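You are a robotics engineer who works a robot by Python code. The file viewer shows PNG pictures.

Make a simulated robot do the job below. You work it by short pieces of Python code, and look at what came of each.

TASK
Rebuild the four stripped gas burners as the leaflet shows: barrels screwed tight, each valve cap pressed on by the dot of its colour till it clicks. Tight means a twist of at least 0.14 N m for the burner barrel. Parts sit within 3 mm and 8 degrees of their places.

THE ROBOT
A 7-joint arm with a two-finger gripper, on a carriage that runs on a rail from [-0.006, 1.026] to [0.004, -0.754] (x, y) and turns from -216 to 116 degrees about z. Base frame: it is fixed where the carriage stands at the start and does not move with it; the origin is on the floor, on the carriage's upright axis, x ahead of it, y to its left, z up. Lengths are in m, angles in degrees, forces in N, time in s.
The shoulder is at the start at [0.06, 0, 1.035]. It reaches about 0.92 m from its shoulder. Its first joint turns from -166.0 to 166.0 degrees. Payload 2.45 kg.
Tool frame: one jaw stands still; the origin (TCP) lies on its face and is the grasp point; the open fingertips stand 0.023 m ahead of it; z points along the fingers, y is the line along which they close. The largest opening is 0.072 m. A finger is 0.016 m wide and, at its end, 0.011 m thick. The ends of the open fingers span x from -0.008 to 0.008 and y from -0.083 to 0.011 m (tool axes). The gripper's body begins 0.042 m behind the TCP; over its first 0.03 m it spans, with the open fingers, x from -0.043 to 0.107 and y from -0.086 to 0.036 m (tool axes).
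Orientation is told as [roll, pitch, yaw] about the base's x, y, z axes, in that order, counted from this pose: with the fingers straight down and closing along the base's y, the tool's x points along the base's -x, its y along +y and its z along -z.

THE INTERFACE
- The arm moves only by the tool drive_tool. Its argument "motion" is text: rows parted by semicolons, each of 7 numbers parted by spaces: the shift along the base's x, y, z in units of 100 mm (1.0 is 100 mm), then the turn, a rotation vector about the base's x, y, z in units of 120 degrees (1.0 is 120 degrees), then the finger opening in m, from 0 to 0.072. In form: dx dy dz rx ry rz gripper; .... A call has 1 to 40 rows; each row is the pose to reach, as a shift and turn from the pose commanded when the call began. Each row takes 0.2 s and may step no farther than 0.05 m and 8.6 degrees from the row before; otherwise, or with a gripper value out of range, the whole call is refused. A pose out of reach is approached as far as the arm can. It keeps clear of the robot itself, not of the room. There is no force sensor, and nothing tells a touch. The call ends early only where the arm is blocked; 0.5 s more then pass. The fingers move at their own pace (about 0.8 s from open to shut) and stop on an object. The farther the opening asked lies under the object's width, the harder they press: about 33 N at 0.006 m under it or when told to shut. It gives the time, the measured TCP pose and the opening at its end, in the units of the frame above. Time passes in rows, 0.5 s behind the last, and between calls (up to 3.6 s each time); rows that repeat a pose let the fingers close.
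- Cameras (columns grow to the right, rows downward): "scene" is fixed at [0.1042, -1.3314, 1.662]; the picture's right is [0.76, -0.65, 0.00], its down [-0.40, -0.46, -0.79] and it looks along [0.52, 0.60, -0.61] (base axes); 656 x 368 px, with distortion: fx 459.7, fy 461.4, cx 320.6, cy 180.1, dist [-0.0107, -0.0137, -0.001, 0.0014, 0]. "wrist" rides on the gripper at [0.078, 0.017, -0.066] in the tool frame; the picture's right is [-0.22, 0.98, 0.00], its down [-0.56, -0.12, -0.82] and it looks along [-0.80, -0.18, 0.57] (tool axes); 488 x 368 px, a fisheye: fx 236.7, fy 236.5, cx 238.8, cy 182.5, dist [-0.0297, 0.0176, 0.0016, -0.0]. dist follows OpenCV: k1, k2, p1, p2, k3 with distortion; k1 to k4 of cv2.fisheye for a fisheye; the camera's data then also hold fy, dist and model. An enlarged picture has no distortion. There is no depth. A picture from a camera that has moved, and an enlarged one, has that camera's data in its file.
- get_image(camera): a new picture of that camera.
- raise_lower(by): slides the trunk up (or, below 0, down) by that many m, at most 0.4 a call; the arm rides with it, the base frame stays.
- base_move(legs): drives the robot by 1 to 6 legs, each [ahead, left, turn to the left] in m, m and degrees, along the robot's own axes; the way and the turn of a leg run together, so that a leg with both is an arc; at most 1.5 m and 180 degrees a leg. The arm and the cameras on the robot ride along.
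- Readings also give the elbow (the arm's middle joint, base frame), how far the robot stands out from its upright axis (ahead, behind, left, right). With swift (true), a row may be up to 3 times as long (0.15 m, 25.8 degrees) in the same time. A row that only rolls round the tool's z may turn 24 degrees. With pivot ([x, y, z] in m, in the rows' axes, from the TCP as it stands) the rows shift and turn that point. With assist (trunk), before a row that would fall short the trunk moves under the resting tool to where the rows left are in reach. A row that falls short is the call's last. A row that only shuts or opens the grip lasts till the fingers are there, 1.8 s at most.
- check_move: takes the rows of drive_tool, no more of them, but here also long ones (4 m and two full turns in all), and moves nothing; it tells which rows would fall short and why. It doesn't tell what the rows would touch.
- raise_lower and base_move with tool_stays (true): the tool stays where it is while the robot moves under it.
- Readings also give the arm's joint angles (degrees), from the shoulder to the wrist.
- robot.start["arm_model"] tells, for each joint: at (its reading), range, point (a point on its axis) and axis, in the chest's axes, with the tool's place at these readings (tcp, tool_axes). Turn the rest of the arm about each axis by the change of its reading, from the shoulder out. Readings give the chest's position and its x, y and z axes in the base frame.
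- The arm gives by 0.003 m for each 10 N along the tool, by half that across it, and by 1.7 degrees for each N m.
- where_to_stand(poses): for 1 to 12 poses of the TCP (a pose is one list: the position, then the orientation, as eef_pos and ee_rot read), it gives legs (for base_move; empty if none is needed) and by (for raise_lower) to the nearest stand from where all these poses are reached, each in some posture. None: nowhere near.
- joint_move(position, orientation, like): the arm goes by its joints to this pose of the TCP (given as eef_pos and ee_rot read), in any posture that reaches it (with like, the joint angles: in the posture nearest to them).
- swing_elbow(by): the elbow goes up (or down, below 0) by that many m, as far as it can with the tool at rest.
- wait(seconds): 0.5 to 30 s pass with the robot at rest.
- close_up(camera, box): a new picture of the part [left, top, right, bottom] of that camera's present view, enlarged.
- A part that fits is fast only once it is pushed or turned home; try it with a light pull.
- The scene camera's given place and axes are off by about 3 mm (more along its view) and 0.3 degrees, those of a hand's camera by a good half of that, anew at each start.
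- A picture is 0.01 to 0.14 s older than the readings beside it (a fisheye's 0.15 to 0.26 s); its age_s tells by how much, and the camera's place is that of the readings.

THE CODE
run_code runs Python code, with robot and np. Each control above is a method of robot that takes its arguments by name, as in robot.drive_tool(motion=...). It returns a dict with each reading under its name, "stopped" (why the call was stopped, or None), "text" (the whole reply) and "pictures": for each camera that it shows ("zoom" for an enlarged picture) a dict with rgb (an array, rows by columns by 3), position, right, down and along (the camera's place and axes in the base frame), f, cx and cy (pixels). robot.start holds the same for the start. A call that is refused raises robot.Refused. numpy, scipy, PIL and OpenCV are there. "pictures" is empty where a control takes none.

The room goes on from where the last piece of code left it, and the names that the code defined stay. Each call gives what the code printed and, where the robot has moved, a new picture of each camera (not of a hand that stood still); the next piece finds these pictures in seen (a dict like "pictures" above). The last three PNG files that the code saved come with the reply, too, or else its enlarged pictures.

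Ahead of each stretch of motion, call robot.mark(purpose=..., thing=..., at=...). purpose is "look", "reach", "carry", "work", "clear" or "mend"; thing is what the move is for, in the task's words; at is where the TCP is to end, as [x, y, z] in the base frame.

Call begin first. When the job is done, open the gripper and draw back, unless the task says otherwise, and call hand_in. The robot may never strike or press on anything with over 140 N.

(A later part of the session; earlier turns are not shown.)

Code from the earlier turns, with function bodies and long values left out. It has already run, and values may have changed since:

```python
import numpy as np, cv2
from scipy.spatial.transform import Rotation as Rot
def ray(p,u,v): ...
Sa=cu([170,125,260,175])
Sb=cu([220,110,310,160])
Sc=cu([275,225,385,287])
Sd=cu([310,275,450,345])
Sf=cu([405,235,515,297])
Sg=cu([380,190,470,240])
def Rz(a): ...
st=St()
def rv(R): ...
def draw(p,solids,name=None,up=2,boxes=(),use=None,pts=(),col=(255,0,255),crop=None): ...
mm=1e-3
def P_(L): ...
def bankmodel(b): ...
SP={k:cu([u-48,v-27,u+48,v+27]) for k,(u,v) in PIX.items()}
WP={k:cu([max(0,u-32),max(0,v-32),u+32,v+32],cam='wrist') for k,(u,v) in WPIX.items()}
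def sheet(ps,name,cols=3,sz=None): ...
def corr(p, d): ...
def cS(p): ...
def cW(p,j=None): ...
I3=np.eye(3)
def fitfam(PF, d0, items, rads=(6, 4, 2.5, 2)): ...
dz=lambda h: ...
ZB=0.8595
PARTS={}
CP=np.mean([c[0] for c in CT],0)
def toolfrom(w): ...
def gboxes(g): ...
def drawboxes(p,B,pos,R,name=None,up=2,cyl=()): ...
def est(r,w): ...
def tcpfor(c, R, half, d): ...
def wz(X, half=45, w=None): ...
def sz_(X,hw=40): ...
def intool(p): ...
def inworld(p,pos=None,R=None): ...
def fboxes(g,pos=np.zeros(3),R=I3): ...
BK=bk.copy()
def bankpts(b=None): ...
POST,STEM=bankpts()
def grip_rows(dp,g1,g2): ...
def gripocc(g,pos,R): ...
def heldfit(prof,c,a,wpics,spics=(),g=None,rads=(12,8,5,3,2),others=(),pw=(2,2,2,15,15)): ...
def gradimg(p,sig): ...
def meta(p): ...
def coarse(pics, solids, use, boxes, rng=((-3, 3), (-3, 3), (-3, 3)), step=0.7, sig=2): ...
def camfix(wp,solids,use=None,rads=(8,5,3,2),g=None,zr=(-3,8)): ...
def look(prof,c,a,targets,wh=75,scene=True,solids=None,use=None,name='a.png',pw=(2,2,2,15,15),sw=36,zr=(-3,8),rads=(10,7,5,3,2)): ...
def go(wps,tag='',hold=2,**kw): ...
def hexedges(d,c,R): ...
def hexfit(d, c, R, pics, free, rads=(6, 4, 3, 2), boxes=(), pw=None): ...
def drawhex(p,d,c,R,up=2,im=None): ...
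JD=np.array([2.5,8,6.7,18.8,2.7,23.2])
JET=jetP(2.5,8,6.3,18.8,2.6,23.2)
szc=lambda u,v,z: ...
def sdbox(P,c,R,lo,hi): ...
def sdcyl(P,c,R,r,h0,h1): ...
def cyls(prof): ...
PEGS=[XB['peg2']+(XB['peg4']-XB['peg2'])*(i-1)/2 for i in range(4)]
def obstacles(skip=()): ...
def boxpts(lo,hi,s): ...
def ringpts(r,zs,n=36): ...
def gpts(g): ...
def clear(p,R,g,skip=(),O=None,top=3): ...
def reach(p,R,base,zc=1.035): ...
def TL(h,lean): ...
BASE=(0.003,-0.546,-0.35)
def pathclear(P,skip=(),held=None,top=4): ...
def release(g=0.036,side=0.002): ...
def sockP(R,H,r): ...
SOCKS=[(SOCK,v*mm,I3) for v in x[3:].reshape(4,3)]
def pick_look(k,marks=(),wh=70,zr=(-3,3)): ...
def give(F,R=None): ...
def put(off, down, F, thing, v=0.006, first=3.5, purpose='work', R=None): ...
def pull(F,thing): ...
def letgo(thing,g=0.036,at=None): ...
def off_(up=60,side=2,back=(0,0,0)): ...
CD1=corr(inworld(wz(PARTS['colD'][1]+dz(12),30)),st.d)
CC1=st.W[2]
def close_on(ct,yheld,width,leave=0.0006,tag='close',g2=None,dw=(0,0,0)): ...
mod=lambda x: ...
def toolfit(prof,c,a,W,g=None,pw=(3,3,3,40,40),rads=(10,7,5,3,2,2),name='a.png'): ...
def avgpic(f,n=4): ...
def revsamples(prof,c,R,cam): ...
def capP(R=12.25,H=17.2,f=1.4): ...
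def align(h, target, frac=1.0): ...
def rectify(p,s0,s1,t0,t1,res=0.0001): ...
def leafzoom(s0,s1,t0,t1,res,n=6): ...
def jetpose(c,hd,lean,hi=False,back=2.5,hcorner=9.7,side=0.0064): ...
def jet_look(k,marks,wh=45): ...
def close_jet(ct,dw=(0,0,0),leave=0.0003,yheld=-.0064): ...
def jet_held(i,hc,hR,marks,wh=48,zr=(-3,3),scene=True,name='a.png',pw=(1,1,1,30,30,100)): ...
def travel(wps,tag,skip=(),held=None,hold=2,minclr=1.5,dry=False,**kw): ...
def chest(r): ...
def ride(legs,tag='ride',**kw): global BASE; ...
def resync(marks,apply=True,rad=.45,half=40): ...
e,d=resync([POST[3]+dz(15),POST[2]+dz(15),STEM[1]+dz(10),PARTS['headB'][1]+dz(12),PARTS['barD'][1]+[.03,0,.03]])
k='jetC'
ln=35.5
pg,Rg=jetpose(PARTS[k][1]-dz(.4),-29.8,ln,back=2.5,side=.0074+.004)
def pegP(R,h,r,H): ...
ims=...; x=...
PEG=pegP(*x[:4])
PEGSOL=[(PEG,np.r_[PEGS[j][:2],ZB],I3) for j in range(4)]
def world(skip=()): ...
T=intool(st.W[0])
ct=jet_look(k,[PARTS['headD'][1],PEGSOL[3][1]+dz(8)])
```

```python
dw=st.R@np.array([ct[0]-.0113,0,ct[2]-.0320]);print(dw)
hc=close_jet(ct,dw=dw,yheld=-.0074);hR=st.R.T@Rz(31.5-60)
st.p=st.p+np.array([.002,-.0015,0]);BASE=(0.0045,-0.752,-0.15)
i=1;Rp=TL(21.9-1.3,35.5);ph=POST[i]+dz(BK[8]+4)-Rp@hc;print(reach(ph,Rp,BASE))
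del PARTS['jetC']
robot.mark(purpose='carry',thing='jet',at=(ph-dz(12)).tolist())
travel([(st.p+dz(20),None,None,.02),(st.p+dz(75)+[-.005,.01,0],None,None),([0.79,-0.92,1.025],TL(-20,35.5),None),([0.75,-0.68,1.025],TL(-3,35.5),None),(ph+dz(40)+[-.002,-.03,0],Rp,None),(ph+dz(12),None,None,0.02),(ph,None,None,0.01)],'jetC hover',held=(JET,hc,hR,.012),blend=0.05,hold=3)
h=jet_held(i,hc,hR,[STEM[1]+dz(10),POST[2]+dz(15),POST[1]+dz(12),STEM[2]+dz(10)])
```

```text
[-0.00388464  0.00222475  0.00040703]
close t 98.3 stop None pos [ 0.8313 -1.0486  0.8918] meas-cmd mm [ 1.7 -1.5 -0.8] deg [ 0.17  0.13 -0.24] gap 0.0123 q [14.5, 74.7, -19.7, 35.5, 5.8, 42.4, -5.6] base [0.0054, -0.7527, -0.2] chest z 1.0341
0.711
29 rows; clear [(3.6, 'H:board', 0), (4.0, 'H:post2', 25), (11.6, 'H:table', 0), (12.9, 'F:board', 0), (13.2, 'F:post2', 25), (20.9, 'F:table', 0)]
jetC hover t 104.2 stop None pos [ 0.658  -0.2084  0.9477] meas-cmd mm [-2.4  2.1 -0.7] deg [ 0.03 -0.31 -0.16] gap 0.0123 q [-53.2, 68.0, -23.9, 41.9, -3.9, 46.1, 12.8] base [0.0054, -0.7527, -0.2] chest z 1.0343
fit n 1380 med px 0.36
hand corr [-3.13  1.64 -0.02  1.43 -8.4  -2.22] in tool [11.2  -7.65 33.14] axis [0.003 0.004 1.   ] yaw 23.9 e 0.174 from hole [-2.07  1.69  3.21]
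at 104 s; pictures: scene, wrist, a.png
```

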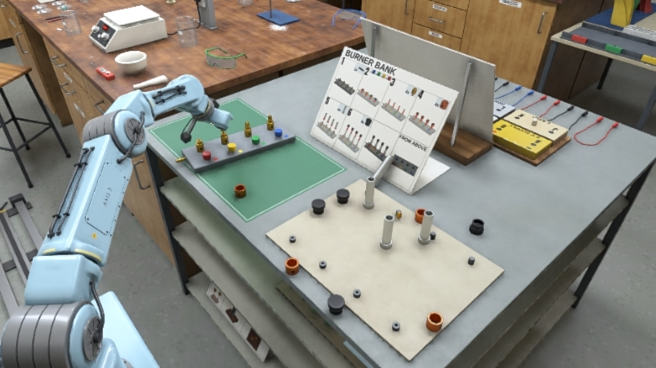

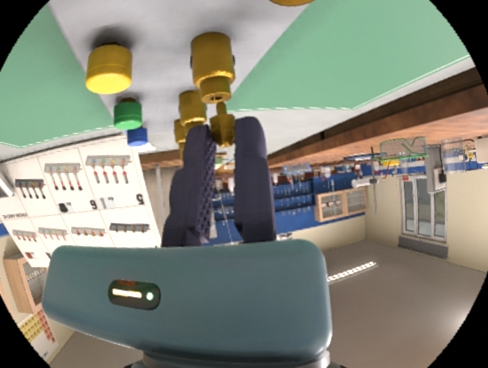

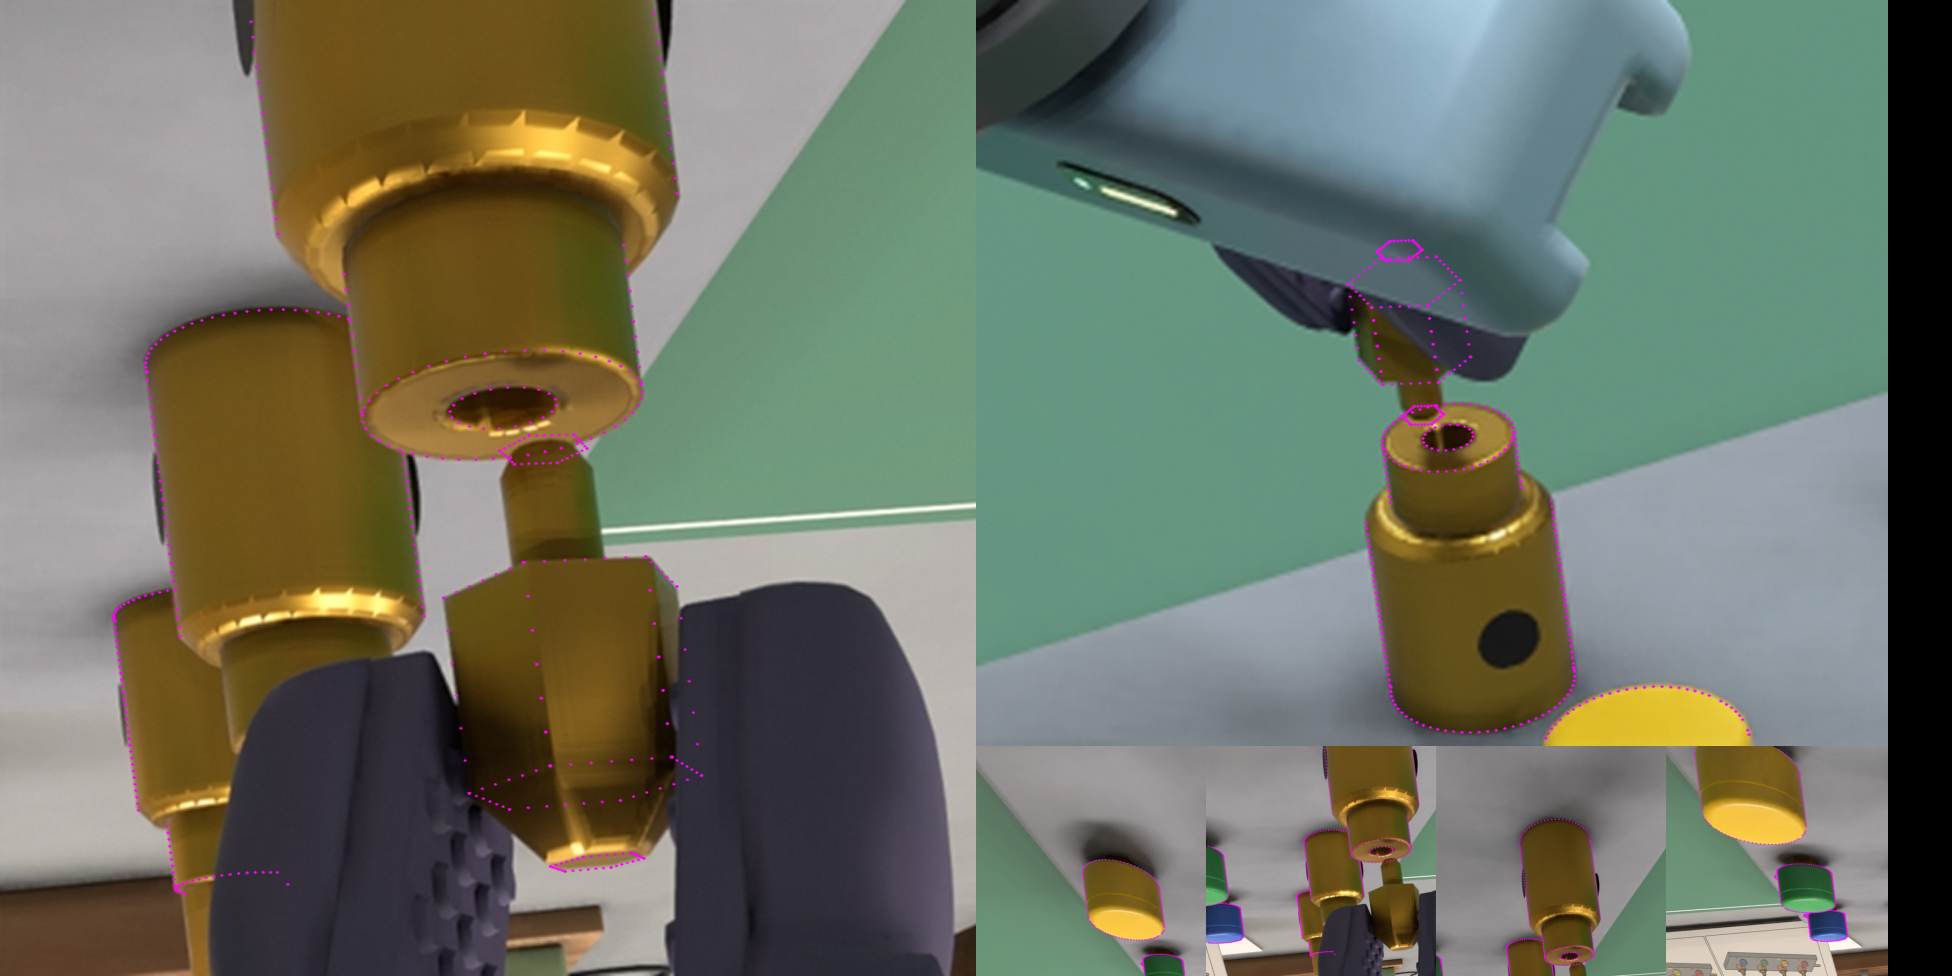

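```python
st.psi=0.3
def rowtext(P):
    Q=Rz(-st.psi)
    return ';'.join(' '.join('%.5f'%x for x in list(Q@(p-st.p)*10)+list(Q@np.degrees(rv(R@st.R.T))/120)+[min(.072,max(0,g))]) for p,R,g in P)
def adopt(): st.p=st.p+st.d[:3]*mm;st.d=np.r_[0,0,0,st.d[3:]]
adopt();hc,hR=st.hc.copy(),st.hR.copy()
r=put([-2.0,1.6],3.2+8,9,'jet',v=0.005,first=0.8)
h=jet_held(i,hc,hR,[STEM[1]+dz(10),POST[2]+dz(15),POST[1]+dz(12),STEM[2]+dz(10)],zr=(-2,12),pw=(.2,.2,.2,5,5,1))
```

```text
put t 105.7 stop None pos [ 0.6596 -0.2106  0.935 ] meas-cmd mm [-0.3 -0.3  0.1] deg [ 0.11 -0.28  0.  ] gap 0.0123 q [-52.9, 68.7, -23.5, 42.3, -3.4, 44.5, 13.1] base [0.0054, -0.7527, -0.1] chest z 1.0344
fit n 1164 med px 0.34
hand corr [-0.08 -0.88  2.27  3.18 -8.06 -1.13] in tool [11.61 -7.9  33.31] axis [ 0.003 -0.     1.   ] yaw 24.0 e 0.426 from hole [ 0.3  -0.81 -8.36]
at 106 s; pictures: scene, wrist, a.png
```

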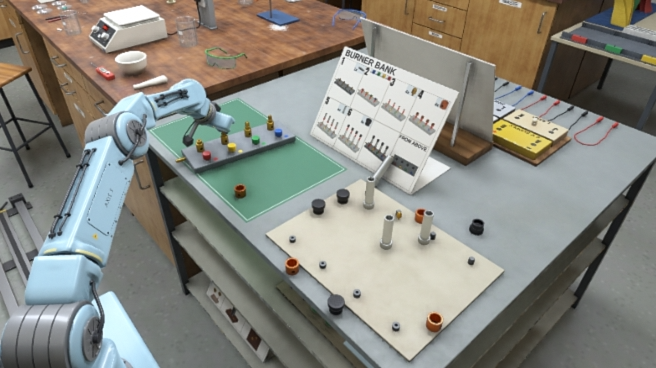

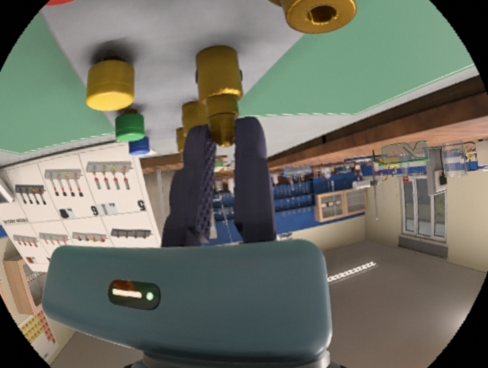

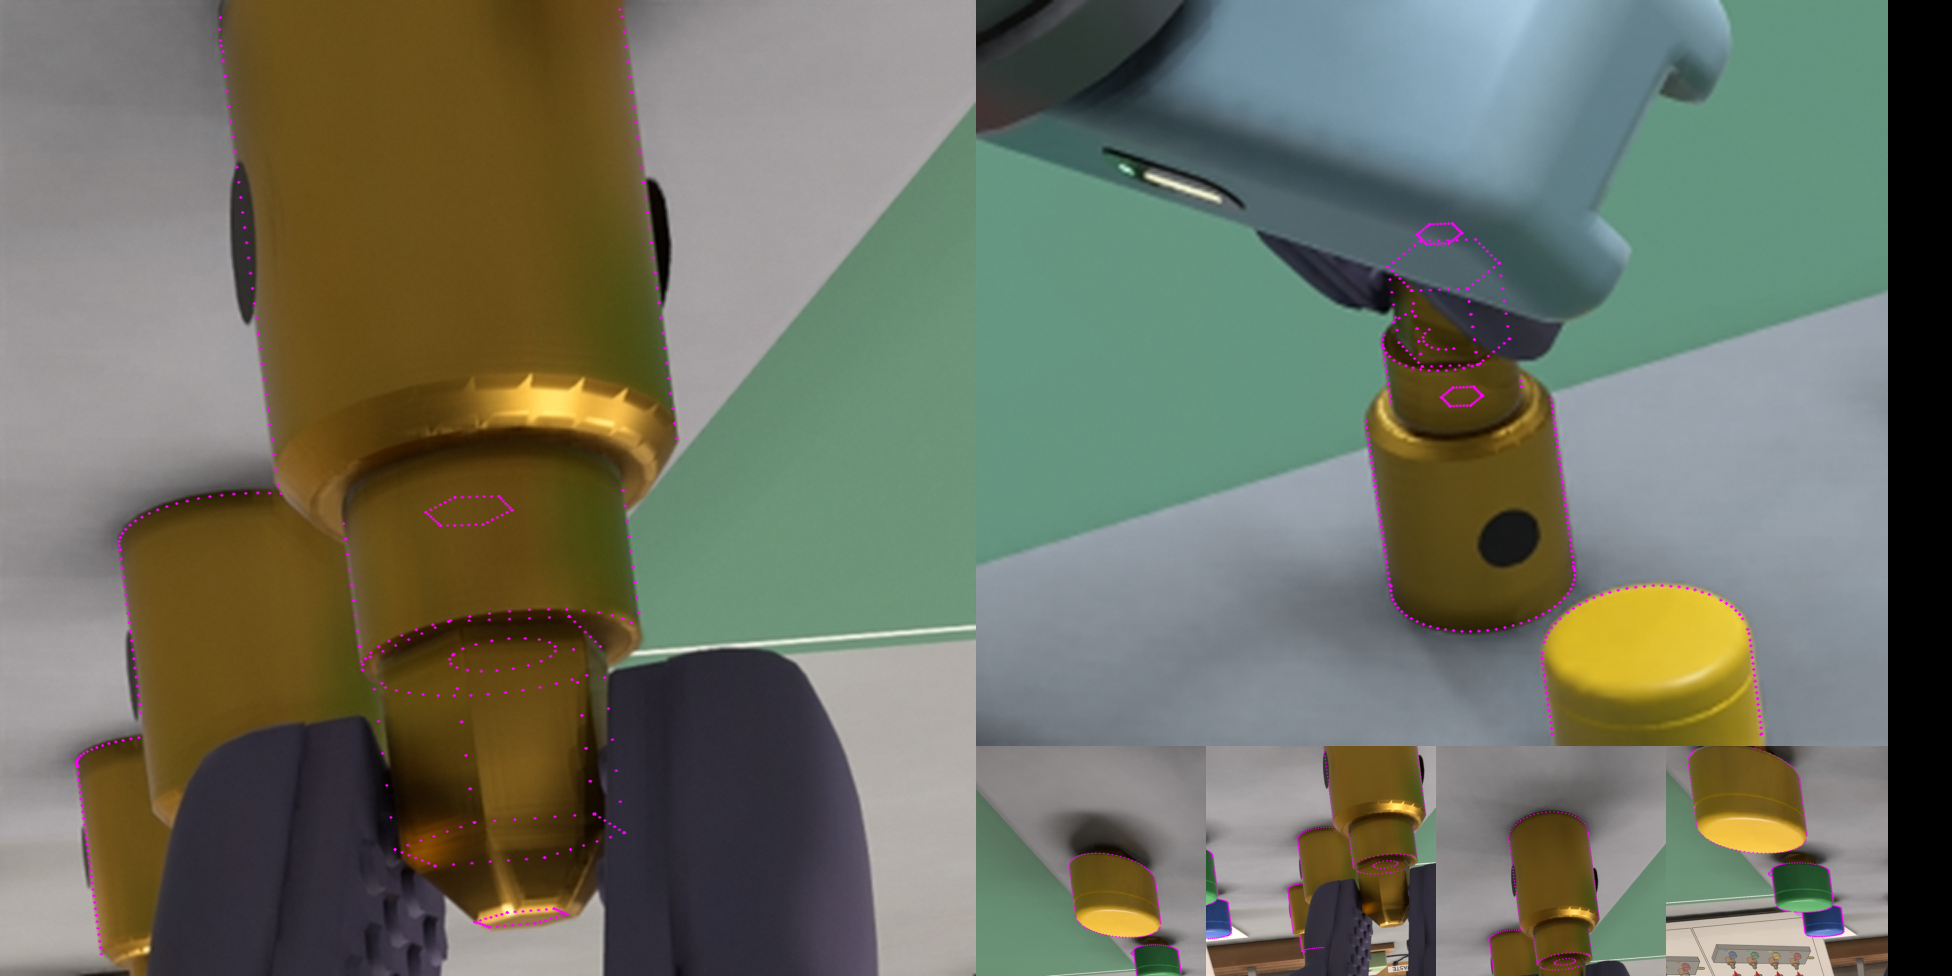

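```python
PARTS['jet2']=(JET,POST[1]+dz(BK[8]-8),Rz(23))
O=obstacles(['jetB','board']);O={k:v for k,v in O.items() if k in('barA','barB','barC','peg2','colD','leaflet','barD')}
res=[]
for hi in(False,True):
    for hd in(40,44,48,52,55,58,61,64):
        for ln in(24,26,28,30):
            for back in(5,7,9):
                hcn=9.3-max(0,back-4)*np.tan(np.radians(ln))*.8
                p,R=jetpose(PARTS['jetB'][1],hd,ln,hi,back,hcn,side=.0074+.001);rc=reach(p,R,BASE)
                if rc<.725:
                    cl=clear(p,R,.018,O=O,top=4);res.append((cl[0][0],hi,hd,ln,back,round(hcn,1),rc,cl))
for x in sorted(res,key=lambda x:-x[0])[:14]: print(x)
```

```text
(7.7, True, 40, 30, 9, np.float64(7.0), 0.7069, [(7.7, 'B:barC'), (7.7, 'F:peg2'), (7.9, 'B:barB'), (20.7, 'F:colD')])
(7.5, True, 40, 28, 9, np.float64(7.2), 0.7112, [(7.5, 'F:peg2'), (8.2, 'B:barC'), (9.0, 'B:barB'), (20.7, 'F:colD')])
(7.3, True, 40, 26, 9, np.float64(7.3), 0.7155, [(7.3, 'F:peg2'), (9.1, 'B:barC'), (11.3, 'B:barB'), (20.7, 'F:colD')])
(7.1, True, 40, 24, 9, np.float64(7.5), 0.72, [(7.1, 'F:peg2'), (10.4, 'B:barC'), (13.1, 'B:barB'), (20.7, 'F:colD')])
(6.9, False, 58, 28, 9, np.float64(7.2), 0.7231, [(6.9, 'F:peg2'), (7.3, 'B:barC'), (12.0, 'B:barB'), (14.6, 'F:colD')])
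(6.6, True, 44, 26, 9, np.float64(7.3), 0.7208, [(6.6, 'F:peg2'), (7.1, 'B:barC'), (16.5, 'B:barB'), (21.0, 'F:colD')])
(6.4, True, 44, 24, 9, np.float64(7.5), 0.7249, [(6.4, 'F:peg2'), (9.1, 'B:barC'), (17.8, 'B:barB'), (21.0, 'F:colD')])
(6.3, True, 40, 30, 7, np.float64(7.9), 0.7082, [(6.3, 'F:peg2'), (7.8, 'B:barC'), (8.4, 'B:barB'), (20.6, 'F:colD')])
(6.1, True, 40, 28, 7, np.float64(8.0), 0.7125, [(6.1, 'F:peg2'), (8.8, 'B:barC'), (9.9, 'B:barB'), (20.6, 'F:colD')])
(6.0, True, 40, 26, 7, np.float64(8.1), 0.7169, [(6.0, 'F:peg2'), (10.0, 'B:barC'), (12.4, 'B:barB'), (20.6, 'F:colD')])
(5.8, False, 55, 26, 9, np.float64(7.3), 0.7215, [(5.8, 'B:barB'), (7.4, 'F:peg2'), (8.8, 'B:barC'), (15.5, 'F:colD')])
(5.8, True, 40, 24, 7, np.float64(8.2), 0.7214, [(5.8, 'F:peg2'), (11.5, 'B:barC'), (14.5, 'B:barB'), (20.6, 'F:colD')])
(5.7, False, 58, 30, 7, np.float64(7.9), 0.7214, [(5.7, 'F:peg2'), (6.0, 'B:barC'), (11.4, 'B:barB'), (14.5, 'F:colD')])
(5.5, False, 58, 28, 7, np.float64(8.0), 0.7239, [(5.5, 'F:peg2'), (9.5, 'B:barC'), (10.4, 'B:barB'), (14.5, 'F:colD')])
at 106 s; pictures: none, as the robot has not moved
```

```python
letgo('jet',g=0.024,at=st.seat-dz(.3)+[0,.0005,0])
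k='jetB';pg,Rg=jetpose(PARTS[k][1],57,28,False,8,7.7,side=.0074+.0025)
phv=pg+dz(82)+[-.007,0,0];print(reach(pg,Rg,BASE),reach(phv,Rg,BASE))
robot.mark(purpose='reach',thing='jet',at=pg.tolist())
r=travel(off_(50)+[([0.76,-0.6,1.0],TL(42,30),None),([0.80,-0.745,1.0],TL(54,28),None),(phv,Rg,0.02,0.03)],'jetB above',skip=['jet2'],blend=0.05,hold=3)
e,d=resync([PARTS['barA'][1]+dz(20),PARTS['colD'][1]+dz(12),PEGSOL[1][1]+dz(8),PARTS['barB'][1]+dz(60),PARTS['headB'][1]+dz(15)],rad=.25)
```

```text
let go t 106.4 stop None pos [ 0.6611 -0.211   0.9381] meas-cmd mm [ 1.8 -1.   1.2] deg [-0.15  0.16  0.14] gap 0.0246 q [-52.7, 68.9, -23.4, 41.4, -3.7, 45.9, 12.5] base [0.0054, -0.7527, -0.2] chest z 1.0343
0.7206 0.7203
21 rows; clear [(4.5, 'F:post2', 0), (24.7, 'F:yellow', 0), (26.5, 'F:barA', 13), (35.9, 'F:stem2', 0), (37.7, 'B:red', 0), (39.8, 'F:bank', 0)]
jetB above t 110.8 stop None pos [ 0.8138 -0.7977  0.9735] meas-cmd mm [-1.4 -2.4  0.2] deg [ 0.13  0.02 -0.05] gap 0.0206 q [13.8, 67.4, 16.8, 34.4, -12.0, 79.8, -91.6] base [0.0054, -0.7527, -0.2] chest z 1.0338
fit n 1167 med px 0.46
hand corr [-1.78 -3.46  0.16] [ 3.5 -2.2 -0.9]
at 111 s; pictures: scene, wrist, b.png
```

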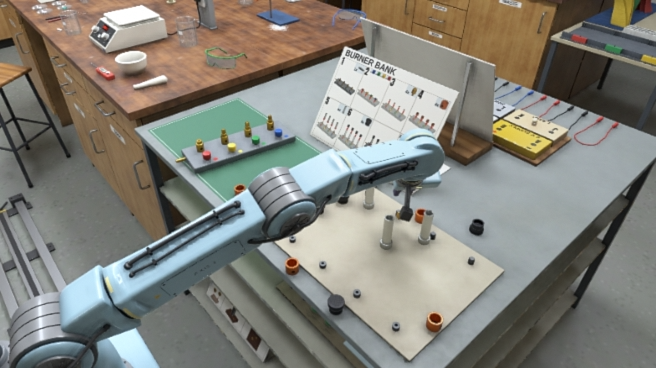

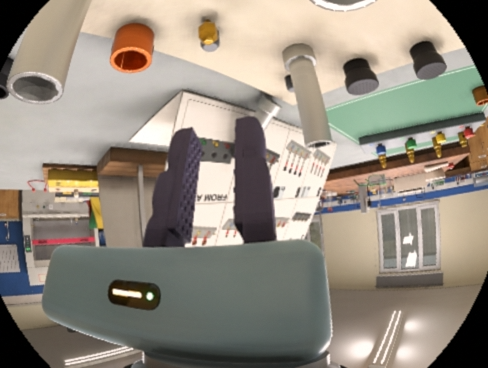

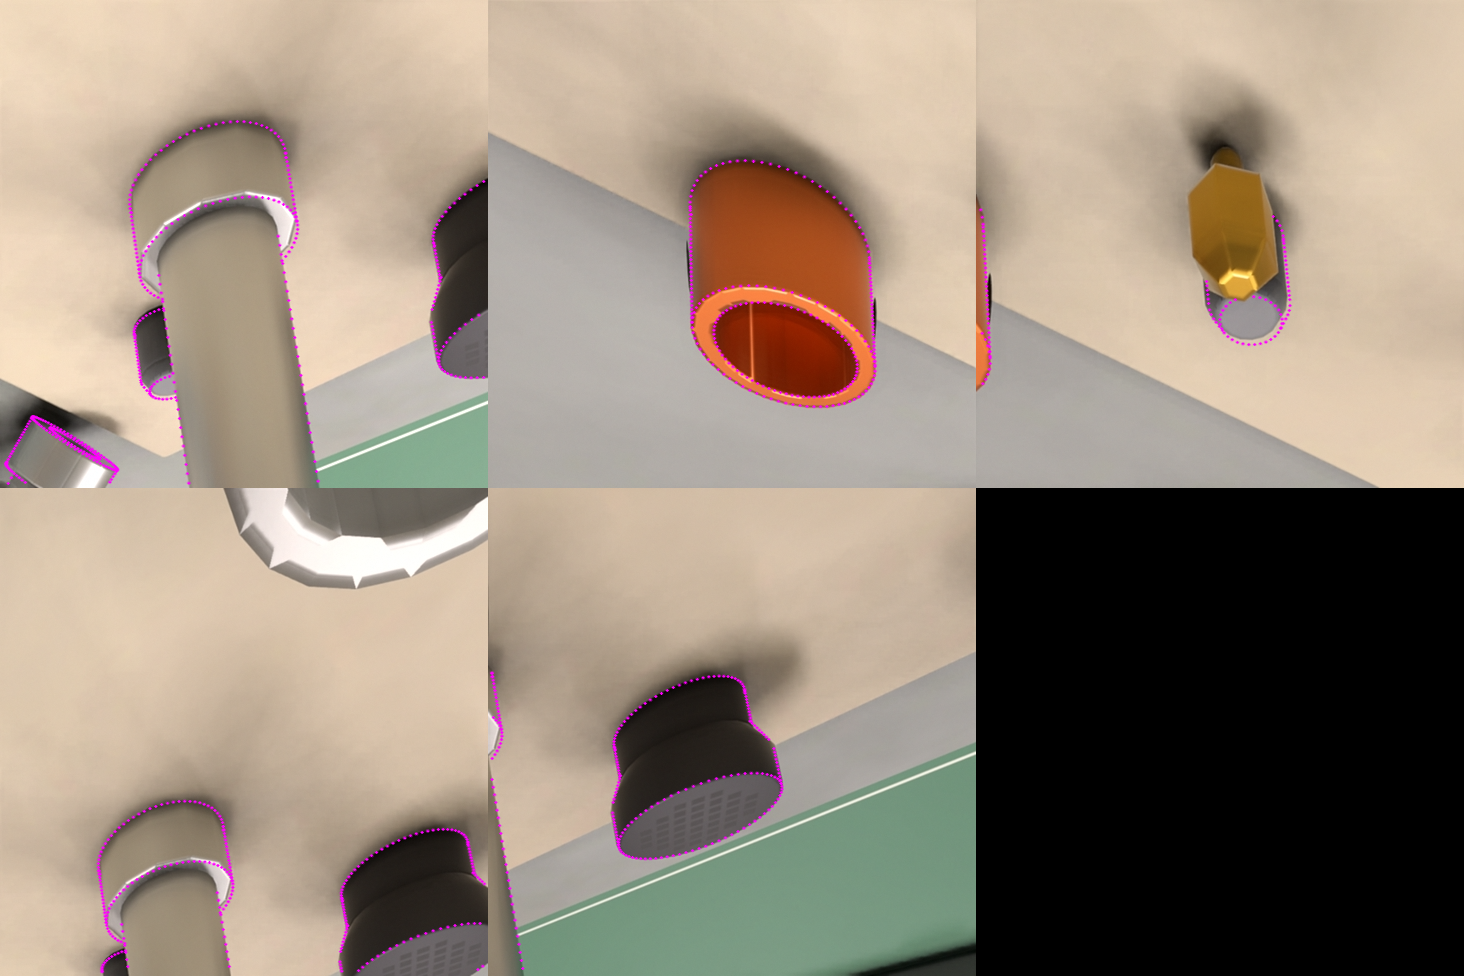

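```python
st.p=st.p+e
CP=CP+np.array([0,.0014,0]);st.p=st.p-st.R[:,1]*.0014
def fboxes(g,pos=np.zeros(3),R=I3):
    return [(pos,R,np.array(lo),np.array(hi)) for lo,hi in [((-.0095,.0002,-.045),(.0095,.015,.0235)),((-.0095,-g-.017,-.045),(.0095,-g-.0002,.0235)),((-.021,-.085,-.085),(.021,.037,-.041))]]
st.psi=0.22
def rowtext(P):
    Q=Rz(-st.psi);Sx=np.array([1,1/1.003,1])
    return ';'.join(' '.join('%.5f'%x for x in list(Q@((p-st.p)*Sx)*10)+list(Q@np.degrees(rv(R@st.R.T))/120)+[min(.072,max(0,g))]) for p,R,g in P)
pg,Rg=jetpose(PARTS[k][1],57,28,False,8,7.7,side=.0061+.003)
r=travel([(pg+dz(60)+[-.002,0,0],Rg,0.02,0.02),(pg+dz(15),None,None,.022),(pg,None,None,0.01)],'jetB pre',blend=0.02,hold=3)
ct=jet_look(k,[PARTS['colD'][1]+dz(12),PARTS['barA'][1]+dz(15),PARTS['headB'][1]+dz(15),PARTS['barC'][1]+dz(15)])
```

```text
10 rows; clear [(2.8, 'F:jetB', 5), (7.4, 'F:peg2', 6), (7.5, 'B:barC', 6), (7.7, 'F:board', 6), (9.1, 'B:barB', 3), (13.7, 'F:colD', 6)]
jetB pre t 112.9 stop None pos [ 0.8223 -0.7936  0.8904] meas-cmd mm [-0.6  2.1 -0.9] deg [ 0.13  0.02 -0.05] gap 0.0206 q [13.3, 74.5, 17.6, 33.3, -10.3, 72.8, -91.3] base [0.0054, -0.7527, -0.2] chest z 1.0338
fit n 872 med px 0.44
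cam corr [ 0.46  1.05 -0.58  4.71 -2.69  1.12] jet shift [ 0.24 -0.38  0.04] yaw 58.7 base in tool [ 5.99 -9.83 32.76] planned [ 4.55 -9.1  33.55] e 0.139
at 113 s; pictures: scene, wrist, a.png
```

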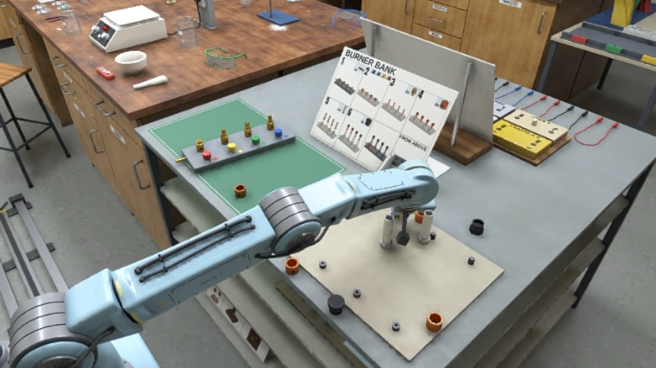

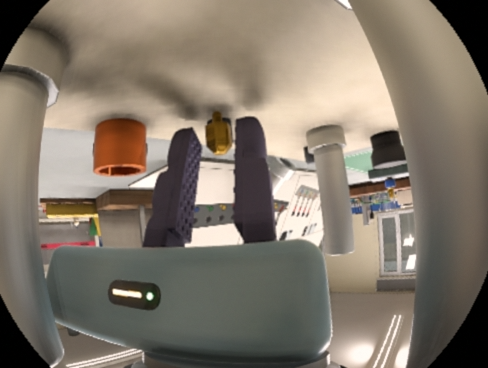

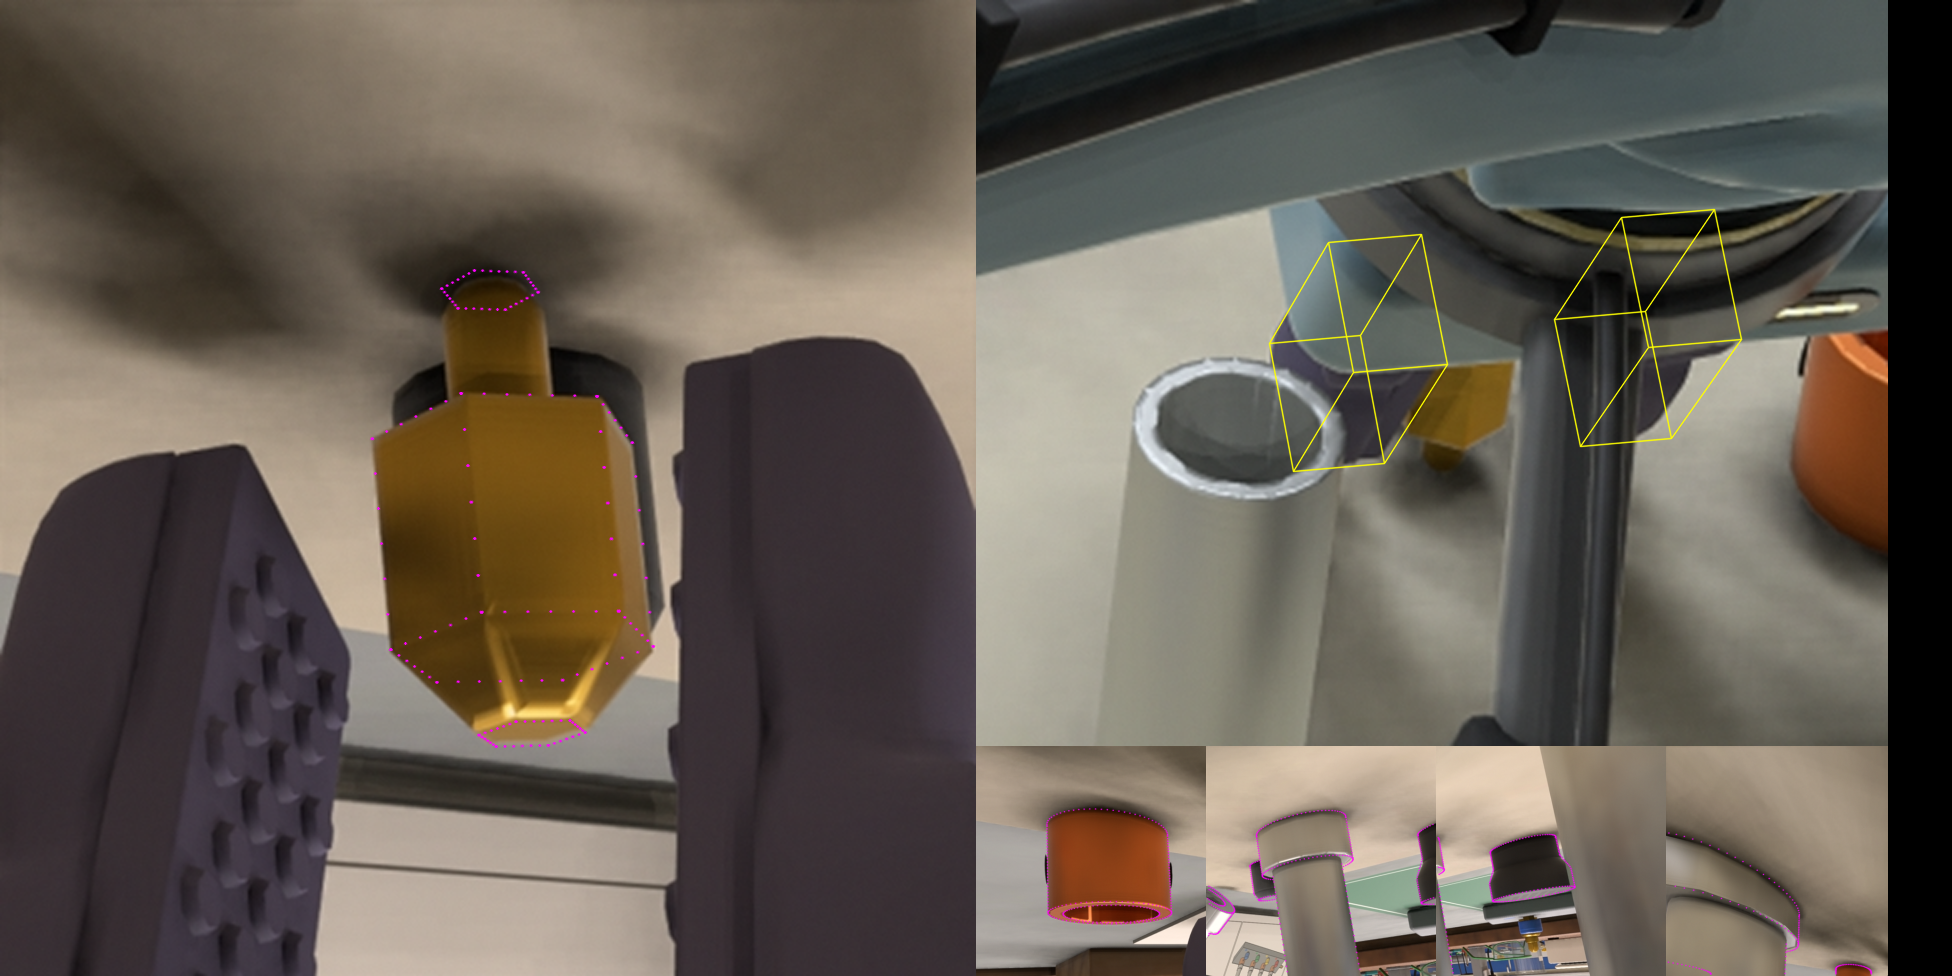

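```python
CD2=st.W[1];adopt()
print(clear(st.p+st.R[:,1]*(ct[1]+.0064)+dz(.6),st.R,.012,['jetB','board'],top=4))
hc=close_jet(ct,dw=dz(.6),yheld=-.0061);hR=st.R.T@Rz(57.5)
i=0;Rp=TL(21.9-.8,28);ph=POST[i]+dz(BK[8]+4)-Rp@hc;print(reach(ph,Rp,BASE))
del PARTS['jetB']
robot.mark(purpose='carry',thing='jet',at=(ph-dz(12)).tolist())
travel([(st.p+dz(25)+st.R[:,1]*.001,None,None,.02),(st.p+dz(112)+[-.008,0,0],None,None,.03),([0.76,-0.65,1.01],TL(48,28),None),(ph+dz(40)+[.005,-.03,0],Rp,None),(ph+dz(12),None,None,0.02),(ph,None,None,0.01)],'jetB hover',held=(JET,hc,hR,.012),blend=0.03,hold=3,minclr=1)
h=jet_held(i,hc,hR,[STEM[0]+dz(10),POST[1]+dz(15),POST[0]+dz(12),STEM[1]+dz(10)])
```

```text
[(3.2, 'F:peg2'), (8.7, 'B:barC'), (10.2, 'B:barB'), (15.7, 'F:table')]
close t 114.0 stop None pos [ 0.8243 -0.7952  0.8912] meas-cmd mm [-1.9  1.3 -0.1] deg [ 0.13  0.02 -0.05] gap 0.0123 q [13.1, 75.3, 17.3, 31.5, -10.7, 74.2, -91.6] base [0.0054, -0.7527, -0.2] chest z 1.0338
0.6836
26 rows; clear [(2.6, 'H:board', 0), (2.8, 'H:peg2', 0), (4.0, 'H:post1', 22), (4.1, 'F:peg2', 0), (9.6, 'B:barB', 1), (10.4, 'B:barC', 0)]
jetB hover t 119.3 stop None pos [ 0.5816 -0.2006  0.9484] meas-cmd mm [0.7 0.2 0.3] deg [-0.08 -0.03 -0.05] gap 0.0123 q [-59.1, 61.2, -22.5, 54.7, -4.3, 48.2, 13.3] base [0.0054, -0.7527, -0.2] chest z 1.0336
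fit n 1545 med px 0.34
hand corr [ 0.9  -1.33  0.48  1.16 -4.16 -1.38] in tool [ 5.77 -6.39 33.96] axis [0.018 0.017 1.   ] yaw 22.4 e 0.169 from hole [ 1.84 -1.3   4.17]
at 119 s; pictures: scene, wrist, a.png
```

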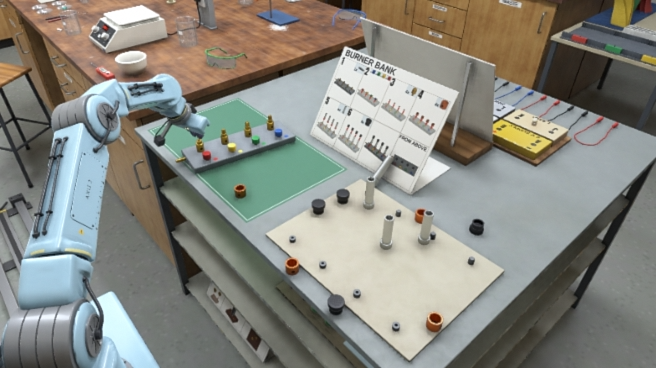

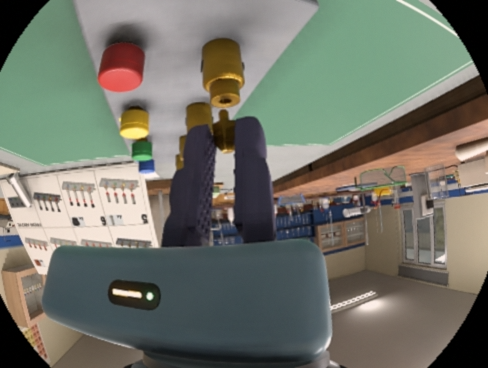

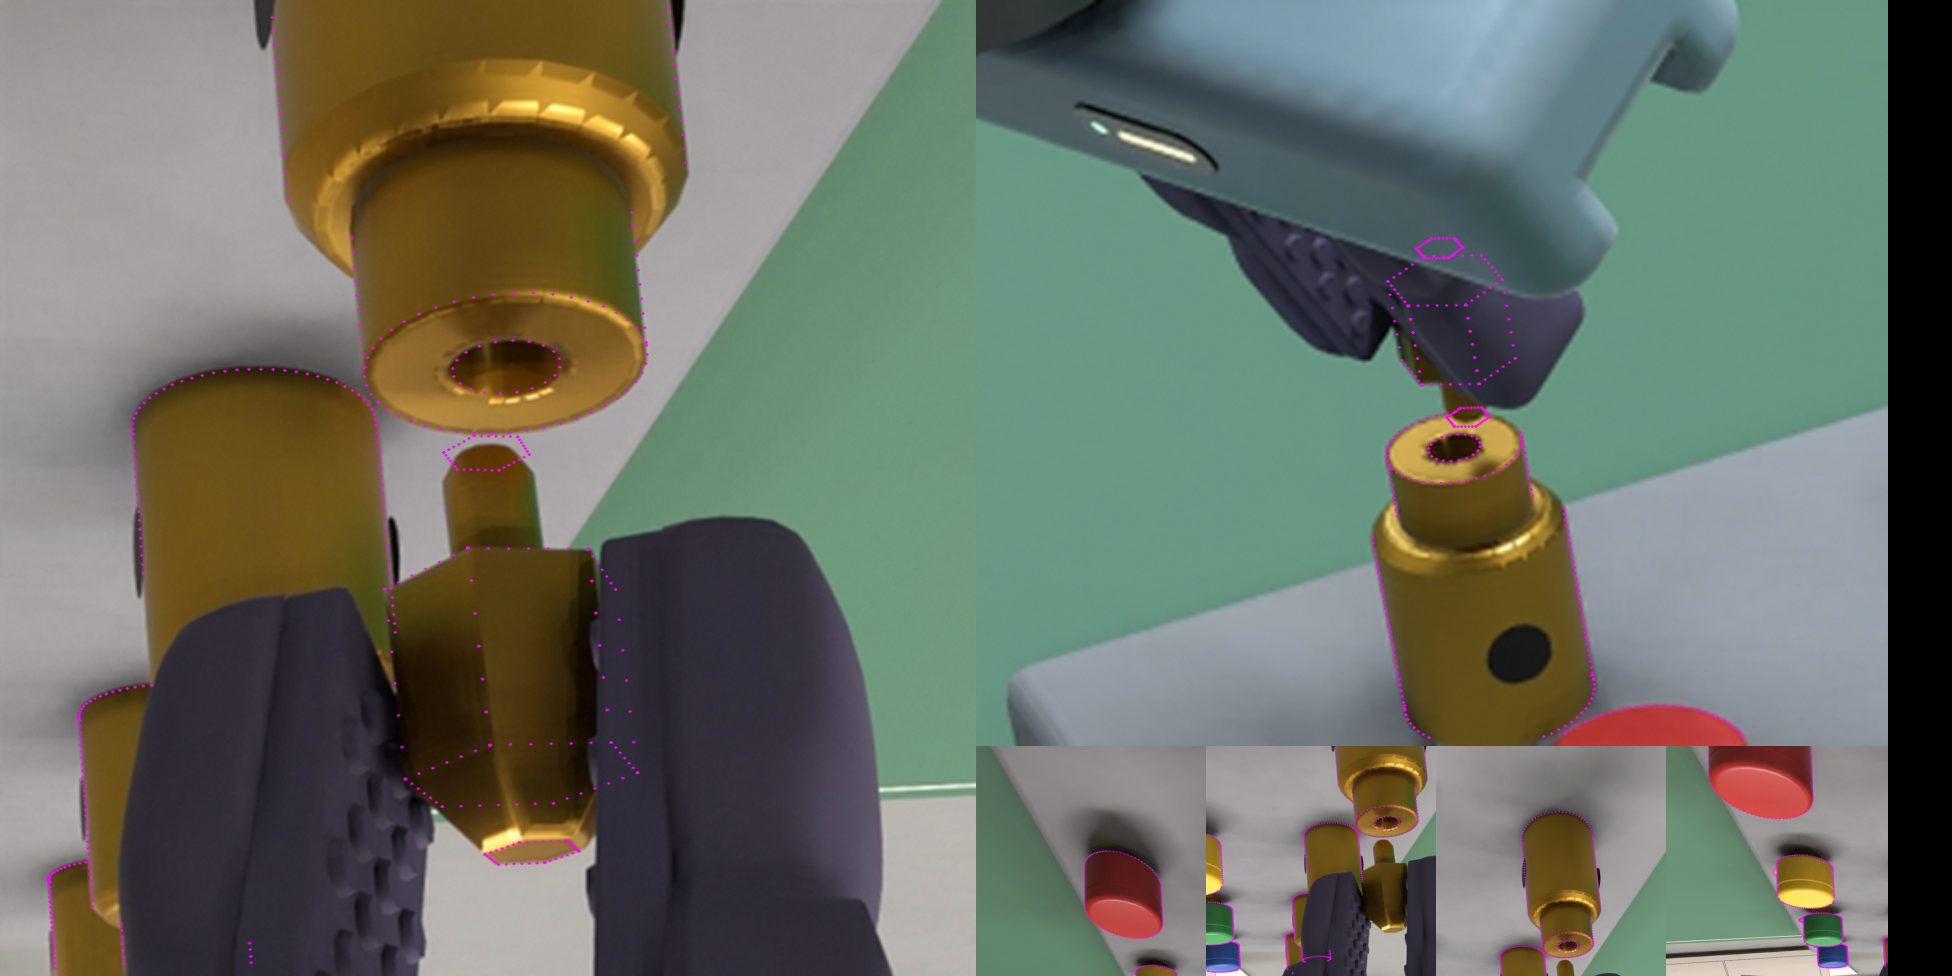

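```python
adopt();hc,hR=st.hc.copy(),st.hR.copy()
r=put([1.6,-1.1],4.2+8,9,'jet',v=0.005,first=1.5)
h=jet_held(i,hc,hR,[STEM[0]+dz(10),POST[1]+dz(15),POST[0]+dz(12),STEM[1]+dz(10)],zr=(-2,12),pw=(.2,.2,.2,5,5,1))
def oncyl(p,u,v,c,r):
    o,d=ray(p,u,v);a=d[:2]@d[:2];q=(o-c)[:2];b=q@d[:2];D=b*b-a*(q@q-r*r);t=(-b-np.sqrt(max(D,0)))/a;X=o+t*d
    return round(np.degrees(np.arctan2(X[1]-c[1],X[0]-c[0])),1),round((X[2]-c[2])*1000,1)
print('colA',oncyl(cS(SP['colA']),320.5,213.5,PARTS['colA'][1],.0157))
print('colB',oncyl(cS(Sc),108.3,280,PARTS['colB'][1],.0157),oncyl(cW(WP['colB'],3),137,208,PARTS['colB'][1],.0157))
print('colC',oncyl(cW(WP['colC'],3),333,289,PARTS['colC'][1],.0157),oncyl(cS(Sd),613,265,PARTS['colC'][1],.0157))
print('colD view azimuth',np.degrees(np.arctan2(*(PARTS['colD'][1]-CD2['position'])[1::-1])))
print('post',oncyl(cS(Sa),229,177,POST[0],.0116),oncyl(cS(Sb),379.5,128,POST[3],.0116))
sheet([CD2,CD1,CC1],'b.png')
```

```text
put t 120.8 stop None pos [ 0.5808 -0.1991  0.9358] meas-cmd mm [0.1 1.7 1.8] deg [-0.09 -0.25 -0.19] gap 0.0117 q [-59.4, 62.0, -22.4, 55.3, -3.9, 46.5, 14.2] base [0.0054, -0.7527, -0.2] chest z 1.0337
fit n 1216 med px 0.3
hand corr [-0.2   0.01  2.5   5.05 -7.03 -1.09] in tool [ 5.73 -6.38 33.9 ] axis [0.016 0.014 1.   ] yaw 22.4 e 0.188 from hole [ 0.66  0.15 -7.83]
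colA (np.float64(-137.6), np.float64(11.8))
colB (np.float64(-118.9), np.float64(11.9)) (np.float64(-116.4), np.float64(12.6))
colC (np.float64(88.6), np.float64(12.0)) (np.float64(-85.1), np.float64(11.5))
colD view azimuth 17.474258029835113
post (np.float64(-98.0), np.float64(12.5)) (np.float64(-96.3), np.float64(12.6))
at 121 s; pictures: scene, wrist, a.png, b.png
```

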